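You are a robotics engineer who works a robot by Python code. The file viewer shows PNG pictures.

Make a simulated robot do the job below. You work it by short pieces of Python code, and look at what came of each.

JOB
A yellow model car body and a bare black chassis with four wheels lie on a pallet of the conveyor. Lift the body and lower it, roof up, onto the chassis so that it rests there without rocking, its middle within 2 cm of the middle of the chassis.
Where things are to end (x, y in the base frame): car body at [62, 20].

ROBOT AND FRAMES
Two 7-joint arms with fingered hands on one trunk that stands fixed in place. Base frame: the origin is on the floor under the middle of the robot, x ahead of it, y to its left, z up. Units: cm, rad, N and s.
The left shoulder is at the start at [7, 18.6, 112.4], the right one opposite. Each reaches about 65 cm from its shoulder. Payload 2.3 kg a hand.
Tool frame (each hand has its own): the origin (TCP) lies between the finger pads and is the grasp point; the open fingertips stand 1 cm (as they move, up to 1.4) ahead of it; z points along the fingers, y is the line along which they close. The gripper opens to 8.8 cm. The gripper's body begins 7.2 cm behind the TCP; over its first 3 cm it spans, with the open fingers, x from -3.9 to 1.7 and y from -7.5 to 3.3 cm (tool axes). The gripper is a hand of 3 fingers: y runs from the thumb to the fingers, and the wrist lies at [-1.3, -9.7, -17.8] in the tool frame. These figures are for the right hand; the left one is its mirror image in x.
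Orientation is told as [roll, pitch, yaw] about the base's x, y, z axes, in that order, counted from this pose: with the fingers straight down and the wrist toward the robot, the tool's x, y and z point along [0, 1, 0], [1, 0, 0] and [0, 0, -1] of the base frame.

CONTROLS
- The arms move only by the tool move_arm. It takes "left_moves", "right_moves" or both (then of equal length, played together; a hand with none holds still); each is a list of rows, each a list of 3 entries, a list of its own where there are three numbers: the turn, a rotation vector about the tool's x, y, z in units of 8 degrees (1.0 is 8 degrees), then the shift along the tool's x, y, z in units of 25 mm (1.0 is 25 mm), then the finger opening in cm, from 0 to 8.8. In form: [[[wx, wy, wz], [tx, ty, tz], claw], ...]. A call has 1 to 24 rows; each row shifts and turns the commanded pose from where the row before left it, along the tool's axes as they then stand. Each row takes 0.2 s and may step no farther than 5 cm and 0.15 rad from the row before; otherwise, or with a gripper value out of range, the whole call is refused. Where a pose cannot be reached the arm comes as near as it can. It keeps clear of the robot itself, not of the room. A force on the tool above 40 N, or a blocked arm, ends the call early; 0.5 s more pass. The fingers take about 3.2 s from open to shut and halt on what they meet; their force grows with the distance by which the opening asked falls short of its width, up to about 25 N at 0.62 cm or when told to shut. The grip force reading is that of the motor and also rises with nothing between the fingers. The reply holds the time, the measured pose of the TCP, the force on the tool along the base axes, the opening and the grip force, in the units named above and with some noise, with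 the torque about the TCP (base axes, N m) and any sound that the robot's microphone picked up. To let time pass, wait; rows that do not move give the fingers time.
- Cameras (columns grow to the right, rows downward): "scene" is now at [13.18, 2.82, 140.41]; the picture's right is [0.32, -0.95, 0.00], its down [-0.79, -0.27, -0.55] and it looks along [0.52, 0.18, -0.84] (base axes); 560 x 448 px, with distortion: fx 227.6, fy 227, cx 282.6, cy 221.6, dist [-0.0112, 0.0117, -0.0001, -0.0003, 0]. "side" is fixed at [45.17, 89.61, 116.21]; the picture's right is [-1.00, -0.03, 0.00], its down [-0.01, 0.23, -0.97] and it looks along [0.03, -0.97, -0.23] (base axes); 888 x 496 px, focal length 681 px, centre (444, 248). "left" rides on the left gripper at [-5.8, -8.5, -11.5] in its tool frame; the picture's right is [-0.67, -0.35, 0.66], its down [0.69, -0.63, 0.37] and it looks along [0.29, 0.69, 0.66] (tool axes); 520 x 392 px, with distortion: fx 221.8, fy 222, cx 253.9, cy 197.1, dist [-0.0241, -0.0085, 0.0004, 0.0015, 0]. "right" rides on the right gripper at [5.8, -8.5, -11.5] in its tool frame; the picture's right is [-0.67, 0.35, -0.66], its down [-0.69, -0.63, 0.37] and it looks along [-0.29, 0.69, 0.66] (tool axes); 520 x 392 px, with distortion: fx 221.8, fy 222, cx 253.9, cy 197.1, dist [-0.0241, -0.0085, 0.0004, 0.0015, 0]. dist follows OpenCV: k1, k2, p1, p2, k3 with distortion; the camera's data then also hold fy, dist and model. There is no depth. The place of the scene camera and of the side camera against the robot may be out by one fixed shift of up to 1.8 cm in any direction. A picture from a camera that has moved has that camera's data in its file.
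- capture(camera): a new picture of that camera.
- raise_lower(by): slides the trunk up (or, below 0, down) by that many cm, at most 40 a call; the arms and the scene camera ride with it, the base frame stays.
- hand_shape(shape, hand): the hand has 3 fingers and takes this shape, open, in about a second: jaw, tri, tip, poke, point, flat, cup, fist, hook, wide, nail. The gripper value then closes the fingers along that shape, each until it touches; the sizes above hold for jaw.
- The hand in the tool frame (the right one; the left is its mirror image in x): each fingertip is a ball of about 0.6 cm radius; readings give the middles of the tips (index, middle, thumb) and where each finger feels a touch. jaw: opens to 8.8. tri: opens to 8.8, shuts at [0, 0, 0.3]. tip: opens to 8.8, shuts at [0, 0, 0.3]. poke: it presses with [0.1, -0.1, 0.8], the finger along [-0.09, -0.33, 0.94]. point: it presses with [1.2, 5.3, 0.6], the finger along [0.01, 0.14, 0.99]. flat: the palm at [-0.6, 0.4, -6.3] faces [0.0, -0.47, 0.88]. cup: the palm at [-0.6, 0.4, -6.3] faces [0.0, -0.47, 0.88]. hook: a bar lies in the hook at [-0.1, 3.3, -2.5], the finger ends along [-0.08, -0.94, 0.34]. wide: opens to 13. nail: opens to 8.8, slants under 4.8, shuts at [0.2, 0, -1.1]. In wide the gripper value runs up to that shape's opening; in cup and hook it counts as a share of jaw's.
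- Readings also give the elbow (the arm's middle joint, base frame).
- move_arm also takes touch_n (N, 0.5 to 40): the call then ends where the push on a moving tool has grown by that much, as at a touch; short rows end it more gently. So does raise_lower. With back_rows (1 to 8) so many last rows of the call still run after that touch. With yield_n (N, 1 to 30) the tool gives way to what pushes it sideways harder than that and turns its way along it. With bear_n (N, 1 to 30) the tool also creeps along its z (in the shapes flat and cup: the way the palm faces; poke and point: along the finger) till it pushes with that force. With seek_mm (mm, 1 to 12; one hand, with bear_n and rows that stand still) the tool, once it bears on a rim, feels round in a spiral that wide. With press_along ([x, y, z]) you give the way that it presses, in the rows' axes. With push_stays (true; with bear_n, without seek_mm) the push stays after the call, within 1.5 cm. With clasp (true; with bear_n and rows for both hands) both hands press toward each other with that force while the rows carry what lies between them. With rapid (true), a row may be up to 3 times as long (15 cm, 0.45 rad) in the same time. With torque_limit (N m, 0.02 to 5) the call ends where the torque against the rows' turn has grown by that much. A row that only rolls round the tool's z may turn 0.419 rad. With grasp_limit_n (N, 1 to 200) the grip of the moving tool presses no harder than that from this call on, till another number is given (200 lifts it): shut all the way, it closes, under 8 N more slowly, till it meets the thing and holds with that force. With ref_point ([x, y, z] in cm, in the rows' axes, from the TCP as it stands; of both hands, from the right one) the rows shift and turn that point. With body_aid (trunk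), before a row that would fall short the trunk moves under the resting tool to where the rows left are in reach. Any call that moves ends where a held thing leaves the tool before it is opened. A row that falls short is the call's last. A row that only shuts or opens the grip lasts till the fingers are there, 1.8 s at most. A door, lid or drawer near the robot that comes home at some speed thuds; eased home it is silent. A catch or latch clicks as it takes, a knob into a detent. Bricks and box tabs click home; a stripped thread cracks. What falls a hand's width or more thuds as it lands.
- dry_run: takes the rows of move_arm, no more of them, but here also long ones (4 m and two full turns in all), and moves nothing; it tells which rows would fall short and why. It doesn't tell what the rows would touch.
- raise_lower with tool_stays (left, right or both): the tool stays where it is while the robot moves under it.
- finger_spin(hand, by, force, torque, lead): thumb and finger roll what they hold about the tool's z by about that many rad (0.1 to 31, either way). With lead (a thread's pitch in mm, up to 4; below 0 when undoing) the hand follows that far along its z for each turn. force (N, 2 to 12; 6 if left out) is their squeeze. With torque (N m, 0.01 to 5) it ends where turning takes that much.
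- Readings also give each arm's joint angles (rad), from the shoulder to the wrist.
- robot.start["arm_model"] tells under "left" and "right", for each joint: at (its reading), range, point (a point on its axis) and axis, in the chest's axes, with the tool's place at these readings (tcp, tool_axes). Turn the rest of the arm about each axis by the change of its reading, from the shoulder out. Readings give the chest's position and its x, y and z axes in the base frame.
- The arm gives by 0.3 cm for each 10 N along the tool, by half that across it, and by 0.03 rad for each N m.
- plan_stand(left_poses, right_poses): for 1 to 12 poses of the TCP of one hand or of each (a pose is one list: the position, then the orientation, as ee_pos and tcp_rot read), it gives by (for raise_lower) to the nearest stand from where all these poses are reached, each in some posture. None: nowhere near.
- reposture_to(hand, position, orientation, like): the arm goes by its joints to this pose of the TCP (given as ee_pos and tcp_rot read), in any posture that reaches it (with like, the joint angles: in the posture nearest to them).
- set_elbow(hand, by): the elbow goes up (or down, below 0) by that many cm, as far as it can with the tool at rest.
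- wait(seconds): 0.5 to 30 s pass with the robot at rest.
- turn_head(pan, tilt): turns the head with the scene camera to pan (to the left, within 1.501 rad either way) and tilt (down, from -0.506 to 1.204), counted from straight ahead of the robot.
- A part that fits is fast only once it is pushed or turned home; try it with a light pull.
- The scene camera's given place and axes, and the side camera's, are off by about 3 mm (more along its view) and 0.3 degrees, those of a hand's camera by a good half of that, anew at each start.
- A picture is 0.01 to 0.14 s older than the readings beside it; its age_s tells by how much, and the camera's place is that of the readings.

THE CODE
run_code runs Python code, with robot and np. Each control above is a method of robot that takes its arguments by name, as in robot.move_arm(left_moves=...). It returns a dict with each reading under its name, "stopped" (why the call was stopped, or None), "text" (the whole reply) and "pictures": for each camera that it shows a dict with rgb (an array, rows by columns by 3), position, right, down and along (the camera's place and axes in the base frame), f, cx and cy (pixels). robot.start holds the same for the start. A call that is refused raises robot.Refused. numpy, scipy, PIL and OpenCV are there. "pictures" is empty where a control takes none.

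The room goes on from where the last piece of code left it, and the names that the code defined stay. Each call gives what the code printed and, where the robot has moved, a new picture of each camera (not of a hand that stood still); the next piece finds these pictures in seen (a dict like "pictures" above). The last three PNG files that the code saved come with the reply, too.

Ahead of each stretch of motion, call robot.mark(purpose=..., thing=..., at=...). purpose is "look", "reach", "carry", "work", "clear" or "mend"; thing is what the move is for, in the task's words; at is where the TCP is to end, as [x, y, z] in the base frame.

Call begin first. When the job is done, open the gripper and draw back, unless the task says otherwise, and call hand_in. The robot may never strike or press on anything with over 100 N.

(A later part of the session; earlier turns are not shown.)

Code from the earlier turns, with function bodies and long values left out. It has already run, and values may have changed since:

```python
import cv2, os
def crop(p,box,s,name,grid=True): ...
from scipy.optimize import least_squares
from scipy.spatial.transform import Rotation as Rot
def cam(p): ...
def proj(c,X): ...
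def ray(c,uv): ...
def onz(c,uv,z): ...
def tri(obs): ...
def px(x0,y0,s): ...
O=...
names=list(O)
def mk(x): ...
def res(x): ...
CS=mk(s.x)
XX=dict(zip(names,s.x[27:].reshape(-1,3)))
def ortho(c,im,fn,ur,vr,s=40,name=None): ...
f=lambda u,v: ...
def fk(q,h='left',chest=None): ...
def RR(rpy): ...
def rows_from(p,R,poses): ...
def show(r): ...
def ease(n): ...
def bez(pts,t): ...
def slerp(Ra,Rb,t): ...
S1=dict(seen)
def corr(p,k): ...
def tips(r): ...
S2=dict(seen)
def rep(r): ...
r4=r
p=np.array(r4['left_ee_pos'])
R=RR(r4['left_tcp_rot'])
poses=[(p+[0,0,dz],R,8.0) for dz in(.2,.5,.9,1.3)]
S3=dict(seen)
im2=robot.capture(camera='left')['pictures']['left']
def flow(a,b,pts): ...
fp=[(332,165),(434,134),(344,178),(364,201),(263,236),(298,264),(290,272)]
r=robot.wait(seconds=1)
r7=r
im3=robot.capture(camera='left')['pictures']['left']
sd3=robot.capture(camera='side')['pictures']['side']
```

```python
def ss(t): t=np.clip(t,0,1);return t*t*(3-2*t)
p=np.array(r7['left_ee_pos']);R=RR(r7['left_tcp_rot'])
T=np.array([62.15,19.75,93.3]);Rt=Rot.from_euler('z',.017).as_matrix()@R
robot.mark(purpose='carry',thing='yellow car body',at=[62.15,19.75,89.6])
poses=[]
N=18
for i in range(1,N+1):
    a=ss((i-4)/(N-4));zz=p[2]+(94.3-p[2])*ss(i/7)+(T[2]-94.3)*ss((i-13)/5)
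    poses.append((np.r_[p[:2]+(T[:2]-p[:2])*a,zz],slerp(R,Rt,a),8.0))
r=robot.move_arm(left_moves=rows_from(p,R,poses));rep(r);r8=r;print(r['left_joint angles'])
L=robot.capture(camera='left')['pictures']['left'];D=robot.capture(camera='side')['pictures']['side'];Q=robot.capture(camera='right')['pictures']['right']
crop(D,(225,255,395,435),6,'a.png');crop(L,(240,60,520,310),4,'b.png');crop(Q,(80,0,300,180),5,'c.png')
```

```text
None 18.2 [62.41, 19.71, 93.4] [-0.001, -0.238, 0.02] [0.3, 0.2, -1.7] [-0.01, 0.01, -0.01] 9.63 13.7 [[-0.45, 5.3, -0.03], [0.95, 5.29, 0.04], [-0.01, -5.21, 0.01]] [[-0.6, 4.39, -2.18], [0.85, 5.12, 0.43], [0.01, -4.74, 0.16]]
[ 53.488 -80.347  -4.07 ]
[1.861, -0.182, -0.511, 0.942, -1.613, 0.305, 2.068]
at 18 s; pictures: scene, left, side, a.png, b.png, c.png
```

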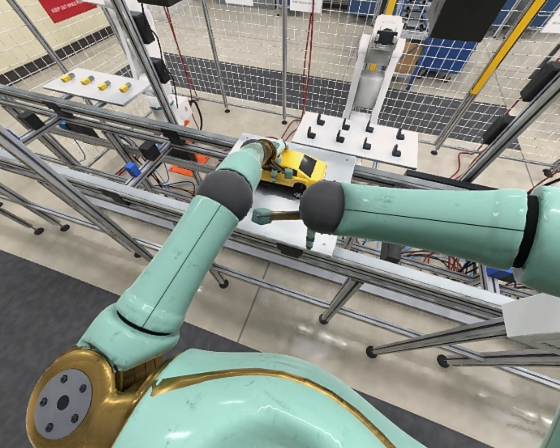

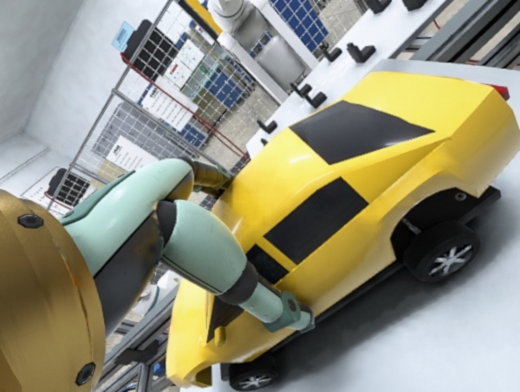

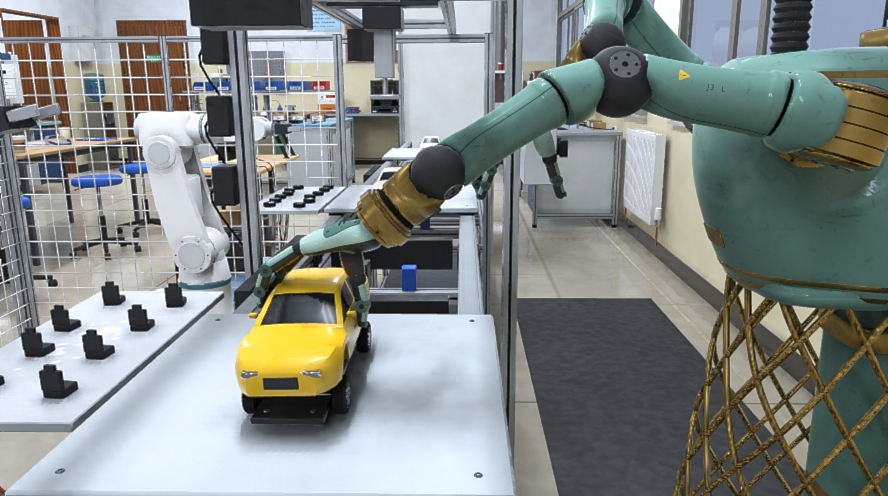

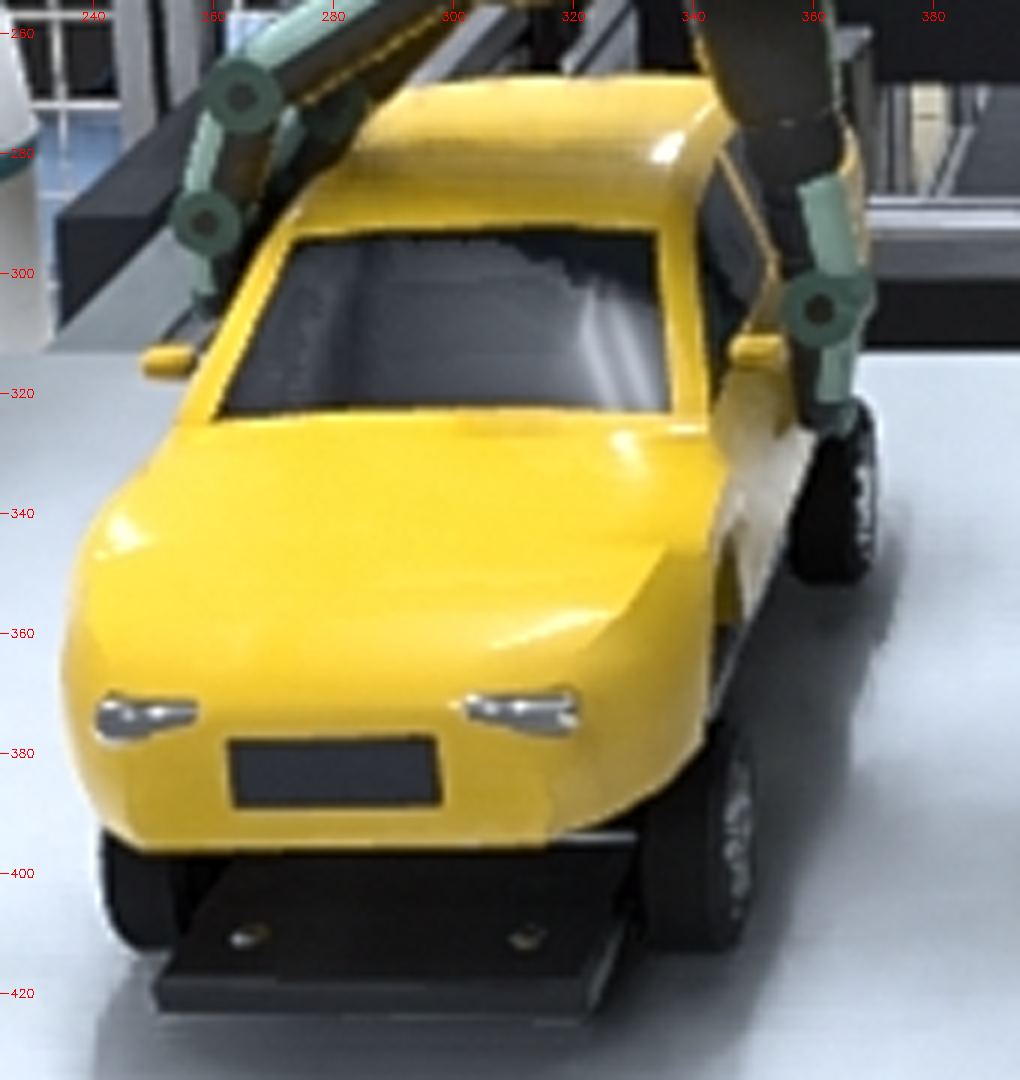

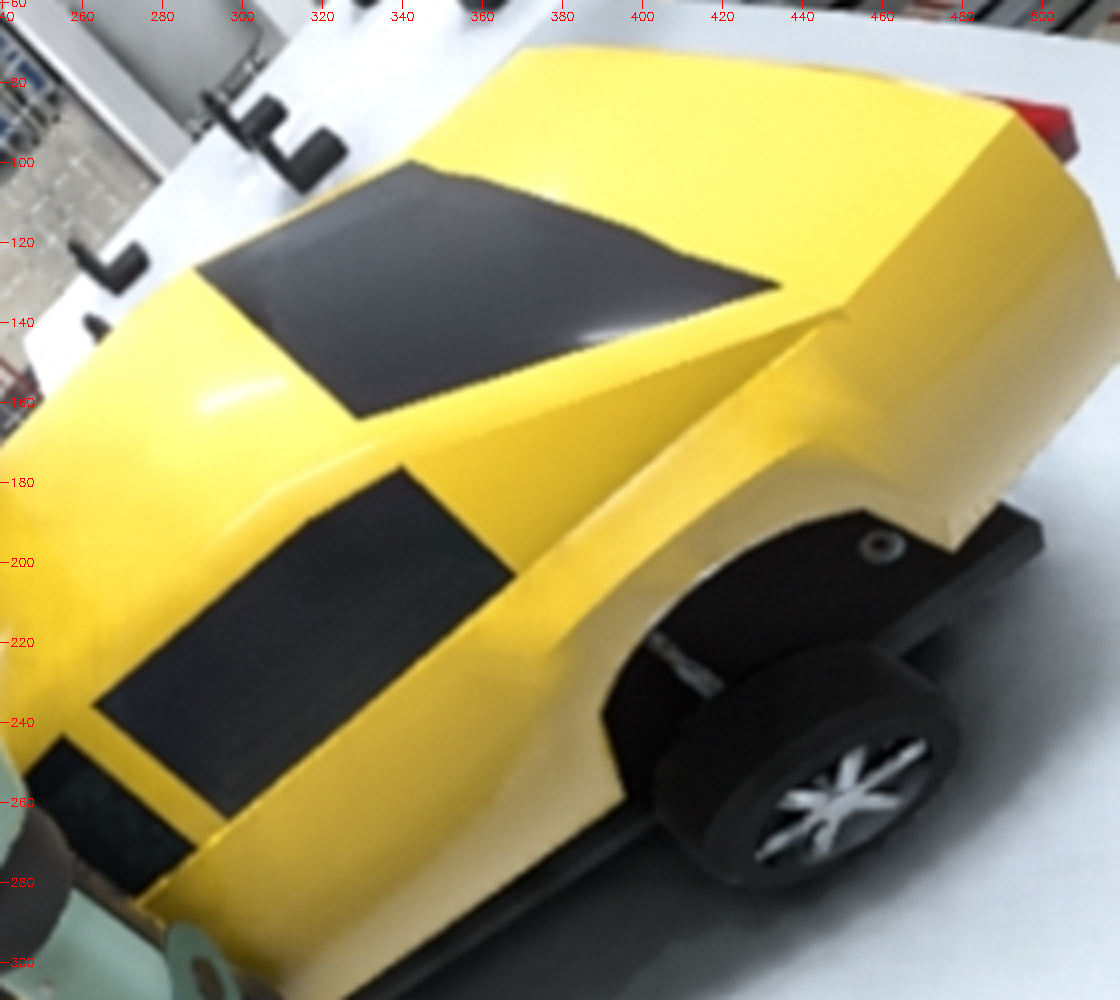

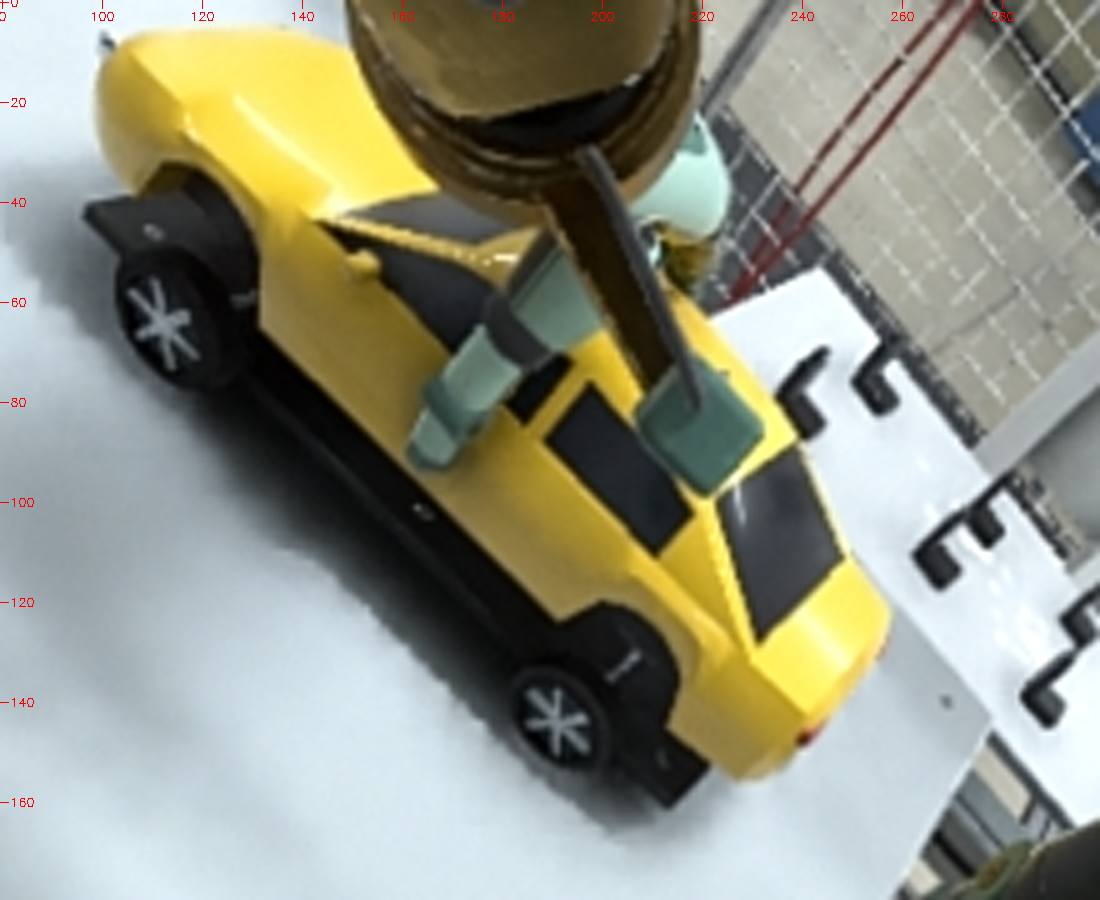

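```python
a_=px(225,255,6);b_=px(240,60,4);c_=px(80,0,5);l1=px(550/3,100/3,3);g0=px(330,320,7)
static=['A','B','C','D','FF','FN','RF','RN','s1','s2','s3','s4','s5','s6','hubRN']
obs=[] # (view, epoch, name, uv)
for n in names:
    for k,uv in O[n].items(): obs.append((k,0,n,uv))
for n,uv in dict(rTN=(648,581),rBN=(868,519),rTF=(481,429),rBF=(602,362),r_tr=(678,612),r_br=(724,662),r_tf=(491,731),r_bf=(552,784),f_tr=(469,747),f_br=(532,798),hubRN=(714,217),s6=(727,132),s5=(633,117),s4=(477,370),s3=(421,327),s2=(274,560),s1=(246,501),aRf=(750,759),aRr=(929,637)).items(): obs.append(('l1',0,n,l1(*uv)))
for n,uv in dict(g1=(391,1088),g2=(675,1093),g3=(677,1187),g4=(395,1182)).items(): obs.append(('side',0,n,g0(*uv)))
for n,uv in dict(wTF=(296,240),wTN=(657,232),wBF=(213,419),wBN=(672,413),g1=(227,739),g2=(436,735),g3=(443,805),g4=(234,810),s1=(249,936),s2=(527,936)).items(): obs.append(('side',1,n,a_(*uv)))
for n,uv in dict(rTN=(358,420),rBN=(784,286),rTF=(193,269),rBF=(411,159),r_tr=(402,465),r_br=(517,576),r_tf=(93,705),r_bf=(229,820),f_tr=(63,734),f_br=(197,848),hubRN=(840,803),s6=(881,545),RN=(1041,520),aRf=(624,797),aRr=(953,552)).items(): obs.append(('l2',1,n,b_(*uv)))
for n,uv in dict(rTF=(796,442),rBF=(846,558),rBN=(757,644),rTN=(716,497),r_tf=(591,379),r_bf=(545,439),r_br=(656,557),r_tr=(694,513),f_br=(525,425),mirN=(363,264),hubRN=(558,721),s2=(153,231),FN=(86,207),B=(946,701),aRf=(560,623),aRr=(667,727)).items(): obs.append(('r2',1,n,c_(*uv)))
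views=dict(CS);views['l1']=corr(S1['left'],'left');views['l2']=corr(L,'left');views['r2']=corr(Q,'right')
X1=dict(XX);X1.update(aRf=np.array([45.9,23,85.9]),aRr=np.array([45.9,18.7,85.9]),g1=np.array([52.1,42.1,87.5]),g2=np.array([49,42.1,87.5]),g3=np.array([49,42.1,86.4]),g4=np.array([52.1,42.1,86.4]))
def ba(obs,views,X1,T0):
    vn=list(views);pn=list(X1);ne=len(T0);Bc=np.array([50.6,28.8,85.9])
    def un(x):
        cs={}
        for i,k in enumerate(vn):
            c=dict(views[k]);c['C']=c['C']+x[6*i:6*i+3];c['R']=c['R']@Rot.from_rotvec(x[6*i+3:6*i+6]).as_matrix().T;cs[k]=c
        o=6*len(vn);Ts=x[o:o+6*ne].reshape(-1,6);return cs,Ts,dict(zip(pn,x[o+6*ne:].reshape(-1,3)))
    def rs(x):
        cs,Ts,X=un(x);r=[];RT=[Rot.from_rotvec(t[3:]).as_matrix() for t in Ts]
        for v,e,n,uv in obs:
            Y=X[n]
            if e and n not in static: Y=RT[e-1]@(Y-Bc)+Ts[e-1][:3]
            r+=list((proj(cs[v],Y)[0]-uv)/.4)
        for i in range(len(vn)): r+=list(x[6*i:6*i+3]/.15)+list(x[6*i+3:6*i+6]/.004)
        for g in('g1','g2','g3','g4'): r.append((X[g][1]-42.1)/.3)
        return np.array(r)
    so=least_squares(rs,np.r_[np.zeros(6*len(vn)),np.ravel(T0),np.array([X1[n] for n in pn]).ravel()],loss='soft_l1',x_scale='jac',max_nfev=25)
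    print('rms',np.sqrt(np.mean(so.fun**2)));return un(so.x)
cs,Ts,X2=ba(obs,views,X1,[[62.3,20.2,90.6,0,0,0]])
print(Ts)
print('chassis',np.mean([X2[k] for k in('s1','s2','s3','s4','s5','s6')],0),(X2['s1']+X2['s2'])/2,(X2['s5']+X2['s6'])/2,X2['hubRN'])
for a,b in(('g1','g2'),('wBF','wBN'),('mirN','mirF'),('wTF','wTN'),('rTF','rTN'),('rBF','rBN'),('tailN','tailF'),('aRf','aRr')):
    m=(X2[a]+X2[b])/2;print(a,m,X2[a]-X2[b],Rot.from_rotvec(Ts[0][3:]).apply(m-[50.6,28.8,85.9])+Ts[0][:3])
```

```text
rms 0.6410009262559582
[[62.454 20.085 90.501 -0.03   0.023  0.006]]
chassis [62.353 20.141 87.404] [62.349 31.084 87.4  ] [62.36   9.182 87.403] [57.385 12.377 87.738]
g1 [50.578 42.078 87.566] [ 3.149 -0.122 -0.055] [62.382 33.407 91.765]
wBF [50.606 34.043 89.473] [ 7.643 -0.035  0.033] [62.506 25.434 93.912]
mirN [50.595 32.299 89.859] [-10.083  -0.001  -0.007] [62.515 23.703 94.351]
wTF [50.521 30.932 91.537] [6.195 0.041 0.018] [62.487 22.386 96.071]
rTF [50.525 21.972 91.578] [ 6.143 -0.027  0.001] [62.551 13.432 96.383]
rBF [50.55  18.27  89.604] [7.538 0.027 0.055] [62.556  9.672 94.521]
tailN [50.515 15.855 89.375] [-7.76   0.018 -0.15 ] [62.531  7.251 94.366]
aRf [45.724 20.806 85.766] [ 0.021  4.461 -0.024] [57.629 12.062 90.718]
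at 18 s; pictures: none, as the robot has not moved
```

```python
p=np.array(r8['left_ee_pos']);R=RR(r8['left_tcp_rot']);B=Ts[0][:3]
dR=Rot.from_rotvec([.029,-.022,-.004]).as_matrix()
p1=B+dR@(p-B)+[-.06,.2,0];R1=dR@R
robot.mark(purpose='carry',thing='yellow car body',at=[round(p1[0],1),round(p1[1],1),89.8])
dz=[.15,.45,.85,1.3,1.7,2.05,2.35,2.6,2.8]+list(np.arange(2.95,4.3,.13))
poses=[(p+(p1-p)*ss((i+1)/4)-[0,0,d],slerp(R,R1,ss((i+1)/4)),8.0) for i,d in enumerate(dz)]
r=robot.move_arm(left_moves=rows_from(p,R,poses),touch_n=2.5);rep(r);r9=r;print(p1);print(r['text'][:300])
L2=robot.capture(camera='left')['pictures']['left'];D2=robot.capture(camera='side')['pictures']['side'];Q2=robot.capture(camera='right')['pictures']['right']
crop(D2,(225,270,395,450),6,'a.png');crop(L2,(240,60,520,310),4,'b.png');crop(Q2,(60,0,280,180),5,'c.png')
```

```text
stopped in row 14 (left hand): the force on the tool changed by as much as was asked; the commanded pose now lies on the row's line, as far along as the tool got 21.4 [62.33, 19.7, 90.27] [0.026, -0.26, 0.009] [-0.7, 0.4, 0.6] [-0.01, 0.0, 0.01] 9.59 14.0 [[-0.51, 5.4, -0.02], [0.95, 5.29, 0.04], [-0.01, -5.21, 0.01]] [[-0.71, 4.3, -2.11], [0.91, 5.15, 0.43], [0.03, -4.87, 0.06]]
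[ 47.32  -85.23    6.713]
[62.285 19.826 93.386]
time: 21.4
left_ee_pos: [62.33, 19.7, 90.27]
left_tcp_rot: [0.026, -0.26, 0.009]
left_ft_force: [-0.7, 0.4, 0.6]
left_ft_torque: [-0.01, 0.0, 0.01]
left_finger_gap: 9.59
left_grip_force: 14.0
left_shape: wide
left_fingertips: [[-0.51, 5.4, -0.02], [0.95, 5.29, 0.04], [-0.01, -5.21, 0.01]]
left_touch
at 21 s; pictures: scene, left, side, a.png, b.png, c.png
```

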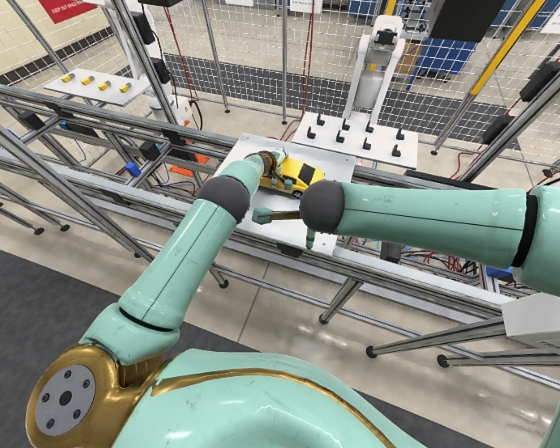

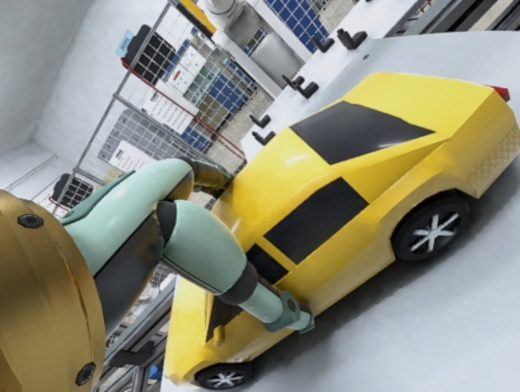

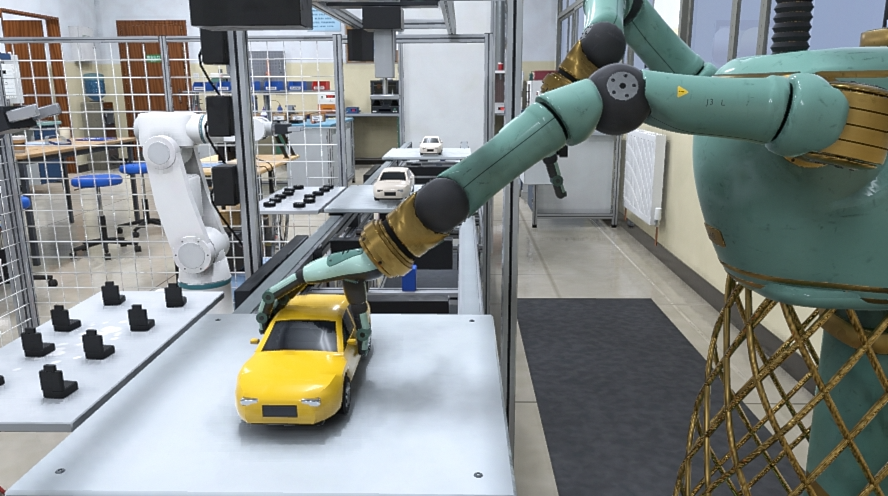

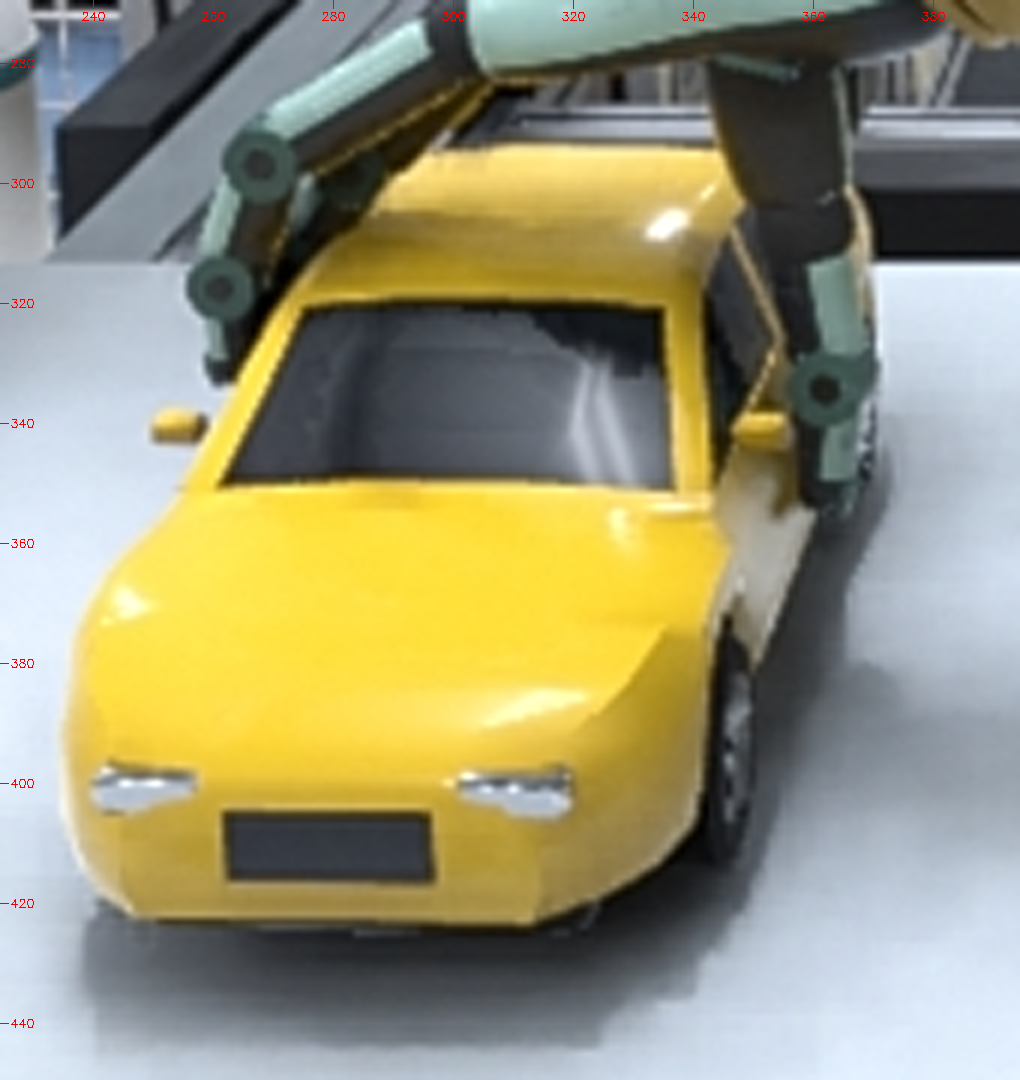

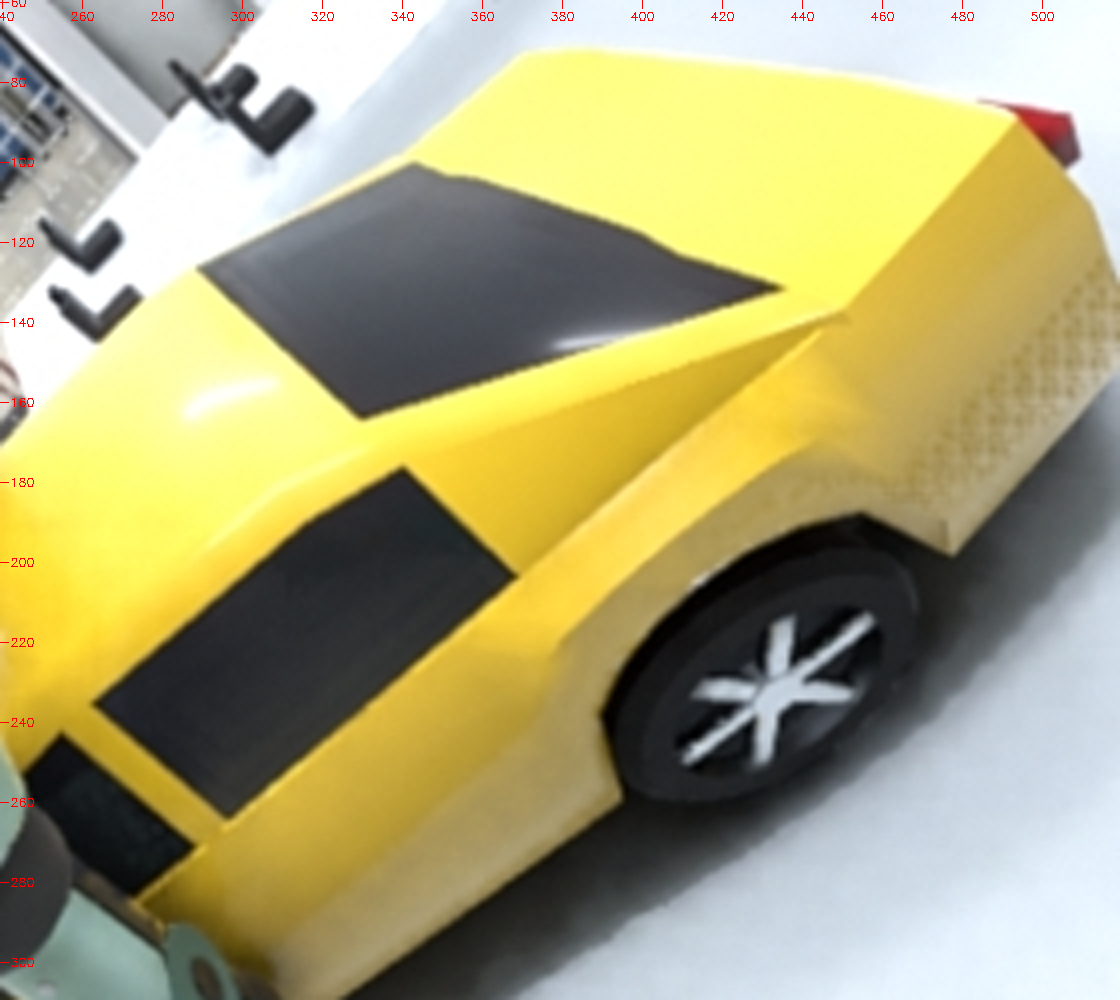

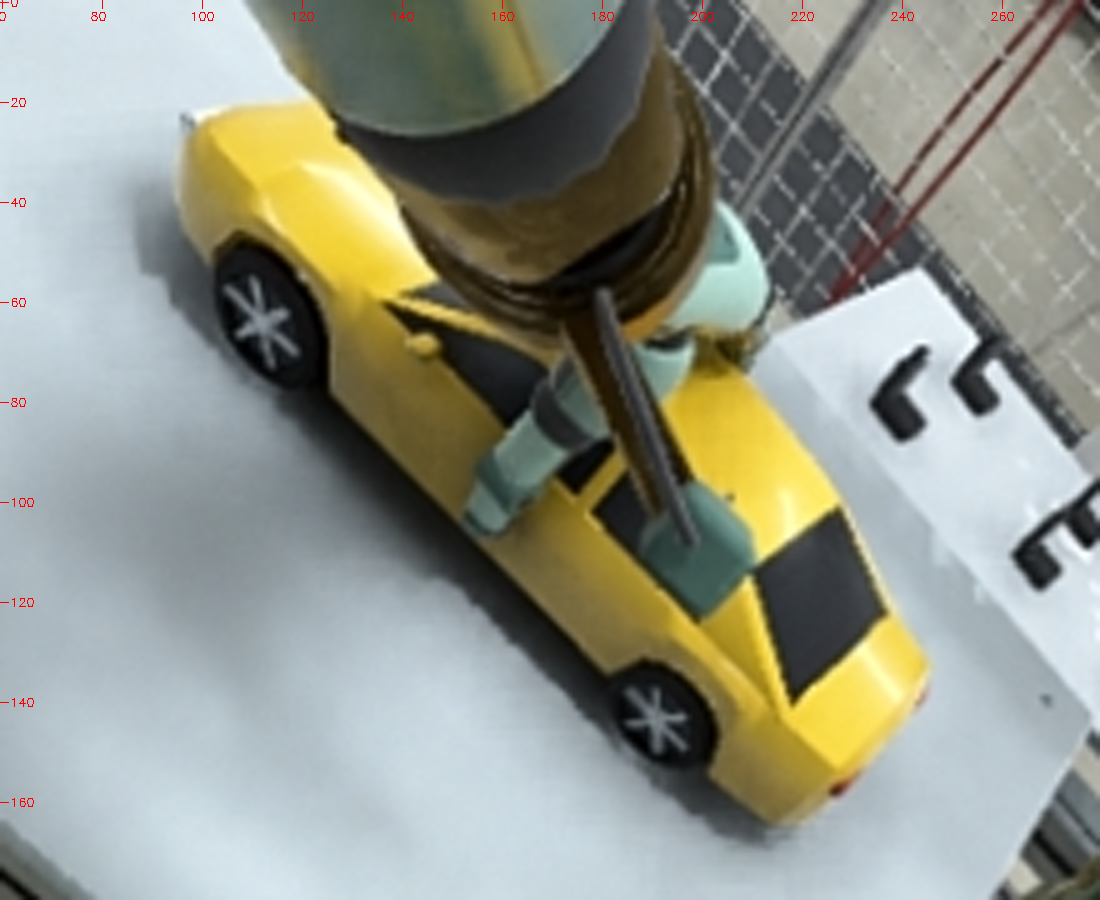

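```python
p=np.array(r9['left_ee_pos']);R=RR(r9['left_tcp_rot']);E=np.array([50,25,105.])
robot.mark(purpose='clear',thing='yellow car body',at=E.tolist())
z=[0,0,0]
r=robot.move_arm(left_moves=[[z,z,10.3],[z,z,11.8]]);rep(r)
if r['left_finger_gap']>11.2:
    poses=[(bez([p,p+[0,0,7],p+[0,0,13],E],t),R,11.8) for t in ease(13)]
    r=robot.move_arm(left_moves=rows_from(p,R,poses));rep(r)
r10=r
L3=robot.capture(camera='left')['pictures']['left'];D3=robot.capture(camera='side')['pictures']['side'];Q3=robot.capture(camera='right')['pictures']['right']
crop(D3,(225,270,395,450),6,'a.png');crop(Q3,(60,0,280,180),5,'c.png')
```

```text
None 23.1 [62.38, 19.71, 90.24] [0.026, -0.26, 0.009] [0.01, 0.01, 0.49] [0.03, 0.03, 0.0] 11.83 0.1 [[-0.62, 6.54, -0.77], [0.95, 6.3, -0.6], [-0.04, -6.49, -0.78]] None
None 26.8 [49.68, 25.15, 104.93] [0.026, -0.262, 0.009] [-0.3, 0.7, 0.0] [0.0, 0.02, -0.04] 11.83 0.1 [[-0.62, 6.54, -0.77], [0.95, 6.53, -0.58], [-0.04, -6.49, -0.78]] None
at 27 s; pictures: scene, left, side, a.png, c.png
```

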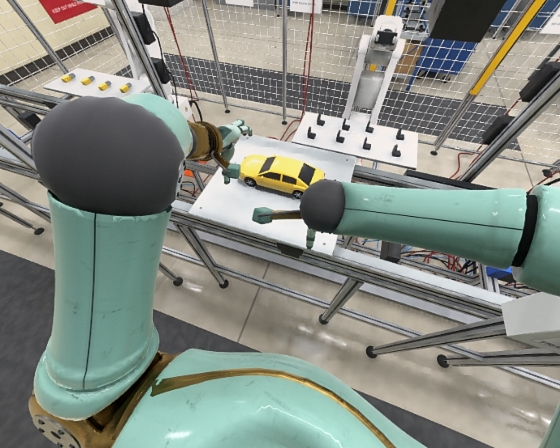

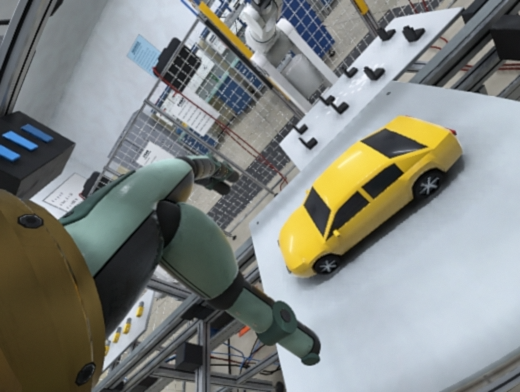

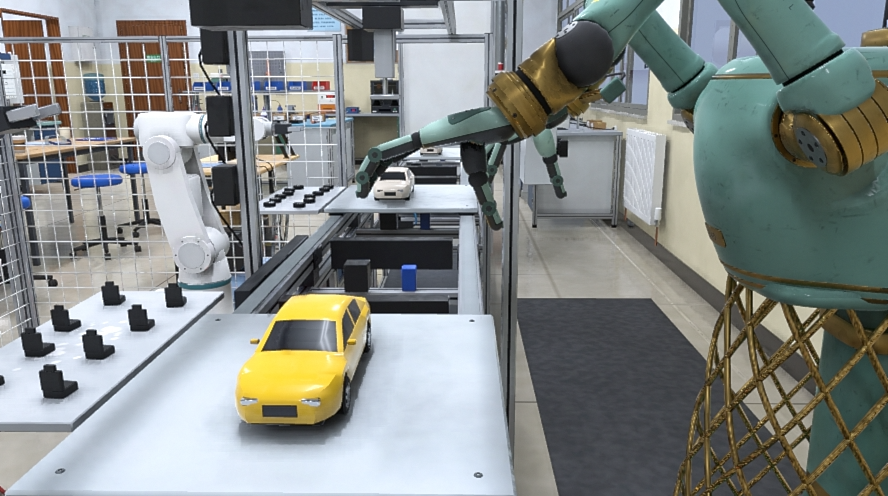

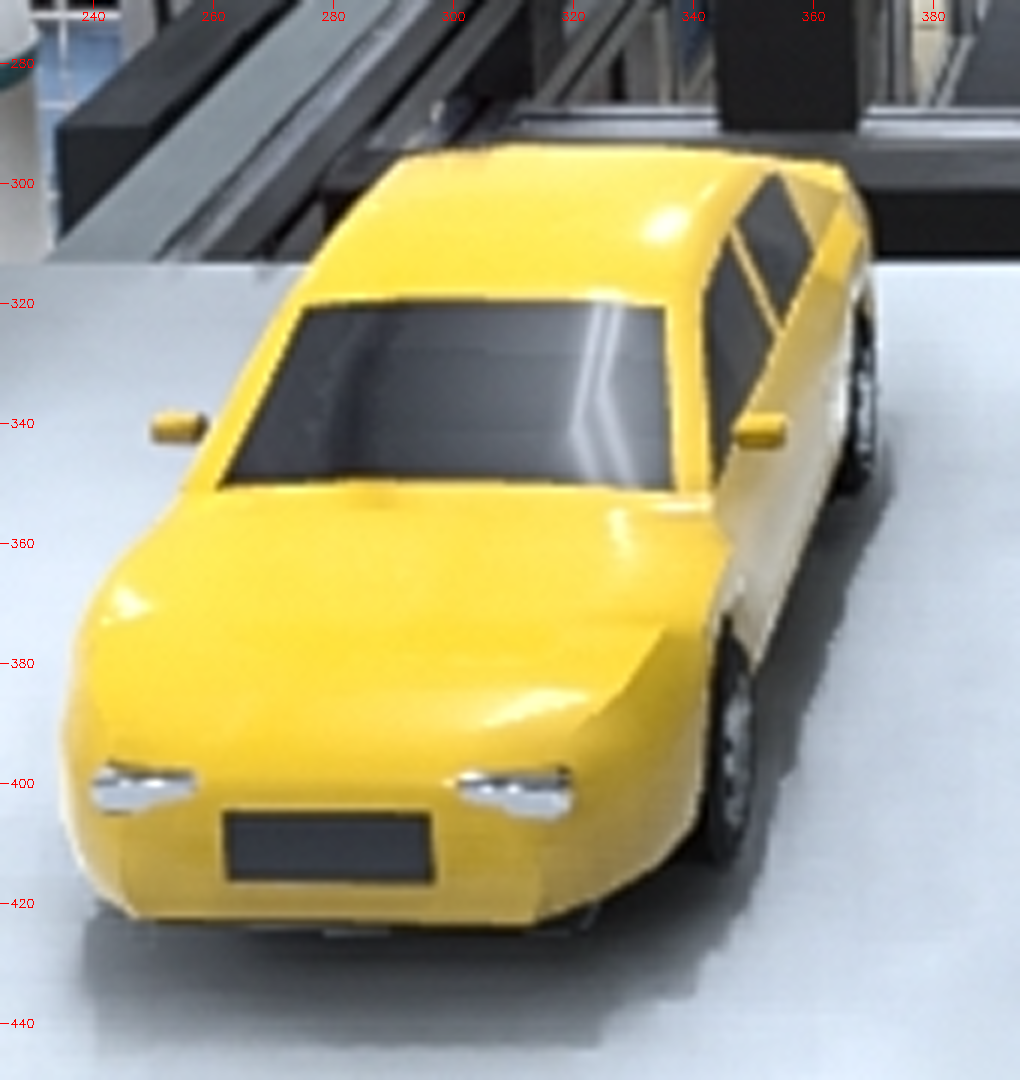

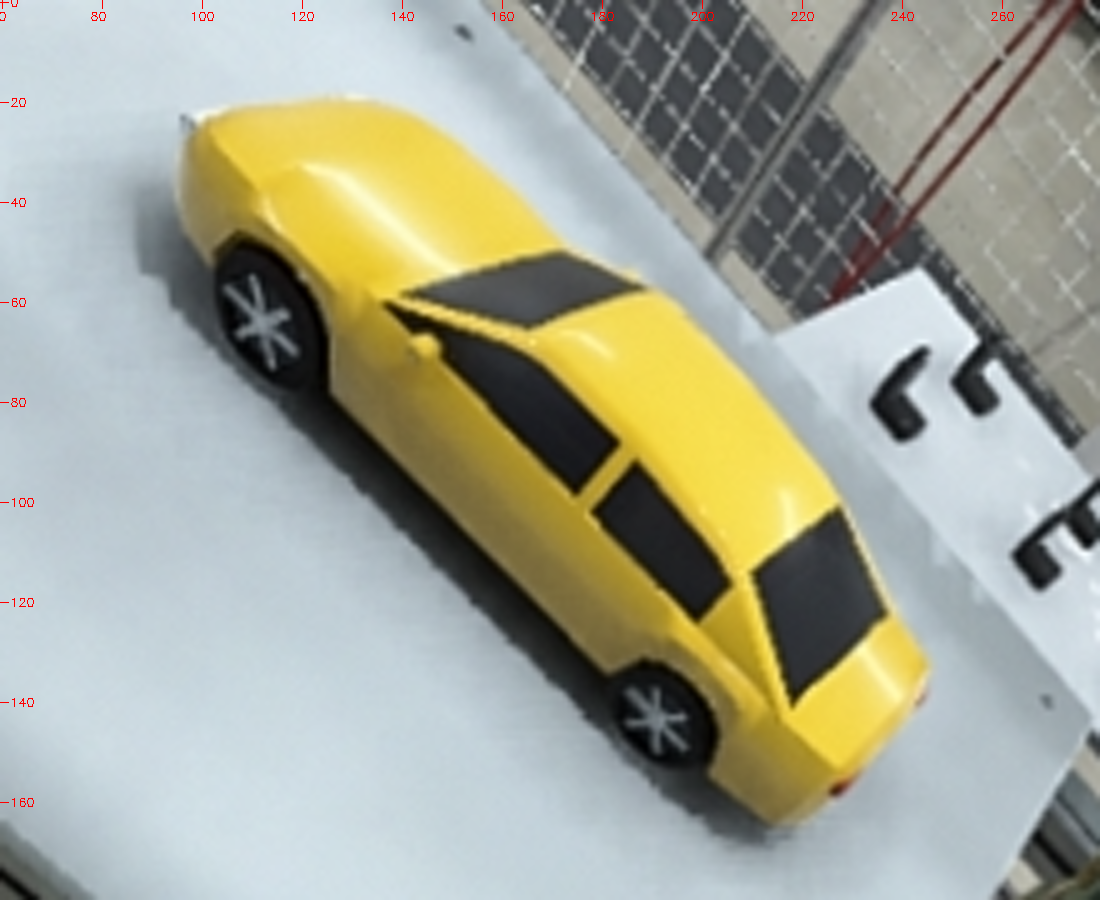

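```python
a3=px(225,270,6);c3=px(60,0,5)
fo=[('side',n,a3(*u)) for n,u in dict(wTF=(304,308),wTN=(663,306),wBF=(217,487),wBN=(676,491),g1=(222,811),g2=(431,811),g3=(436,884),g4=(228,882)).items()]+[('r2',n,c3(*u)) for n,u in dict(wTN=(527,328),wTF=(652,288),wBF=(566,250),wBN=(396,294),rTF=(840,507),rBF=(889,613),rBN=(792,707),rTN=(752,570),r_tf=(636,460),r_bf=(592,513),r_br=(699,621),r_tr=(733,581),f_br=(577,496),f_tr=(621,444)).items()]
so=least_squares(lambda t:np.concatenate([proj(cs[v],Rot.from_rotvec(t[3:]).apply(X2[n]-[50.57,28.75,85.9])+t[:3])[0]-u for v,n,u in fo]),[62.3,20.2,87.4,0,0,0])
print(so.x,np.sqrt(np.mean(so.fun**2)))
```

```text
[62.52  20.184 87.497  0.     0.004 -0.004] 0.3735909406370128
at 27 s; pictures: none, as the robot has not moved
```

Request:
hand_in()

```text
Handed in.
```

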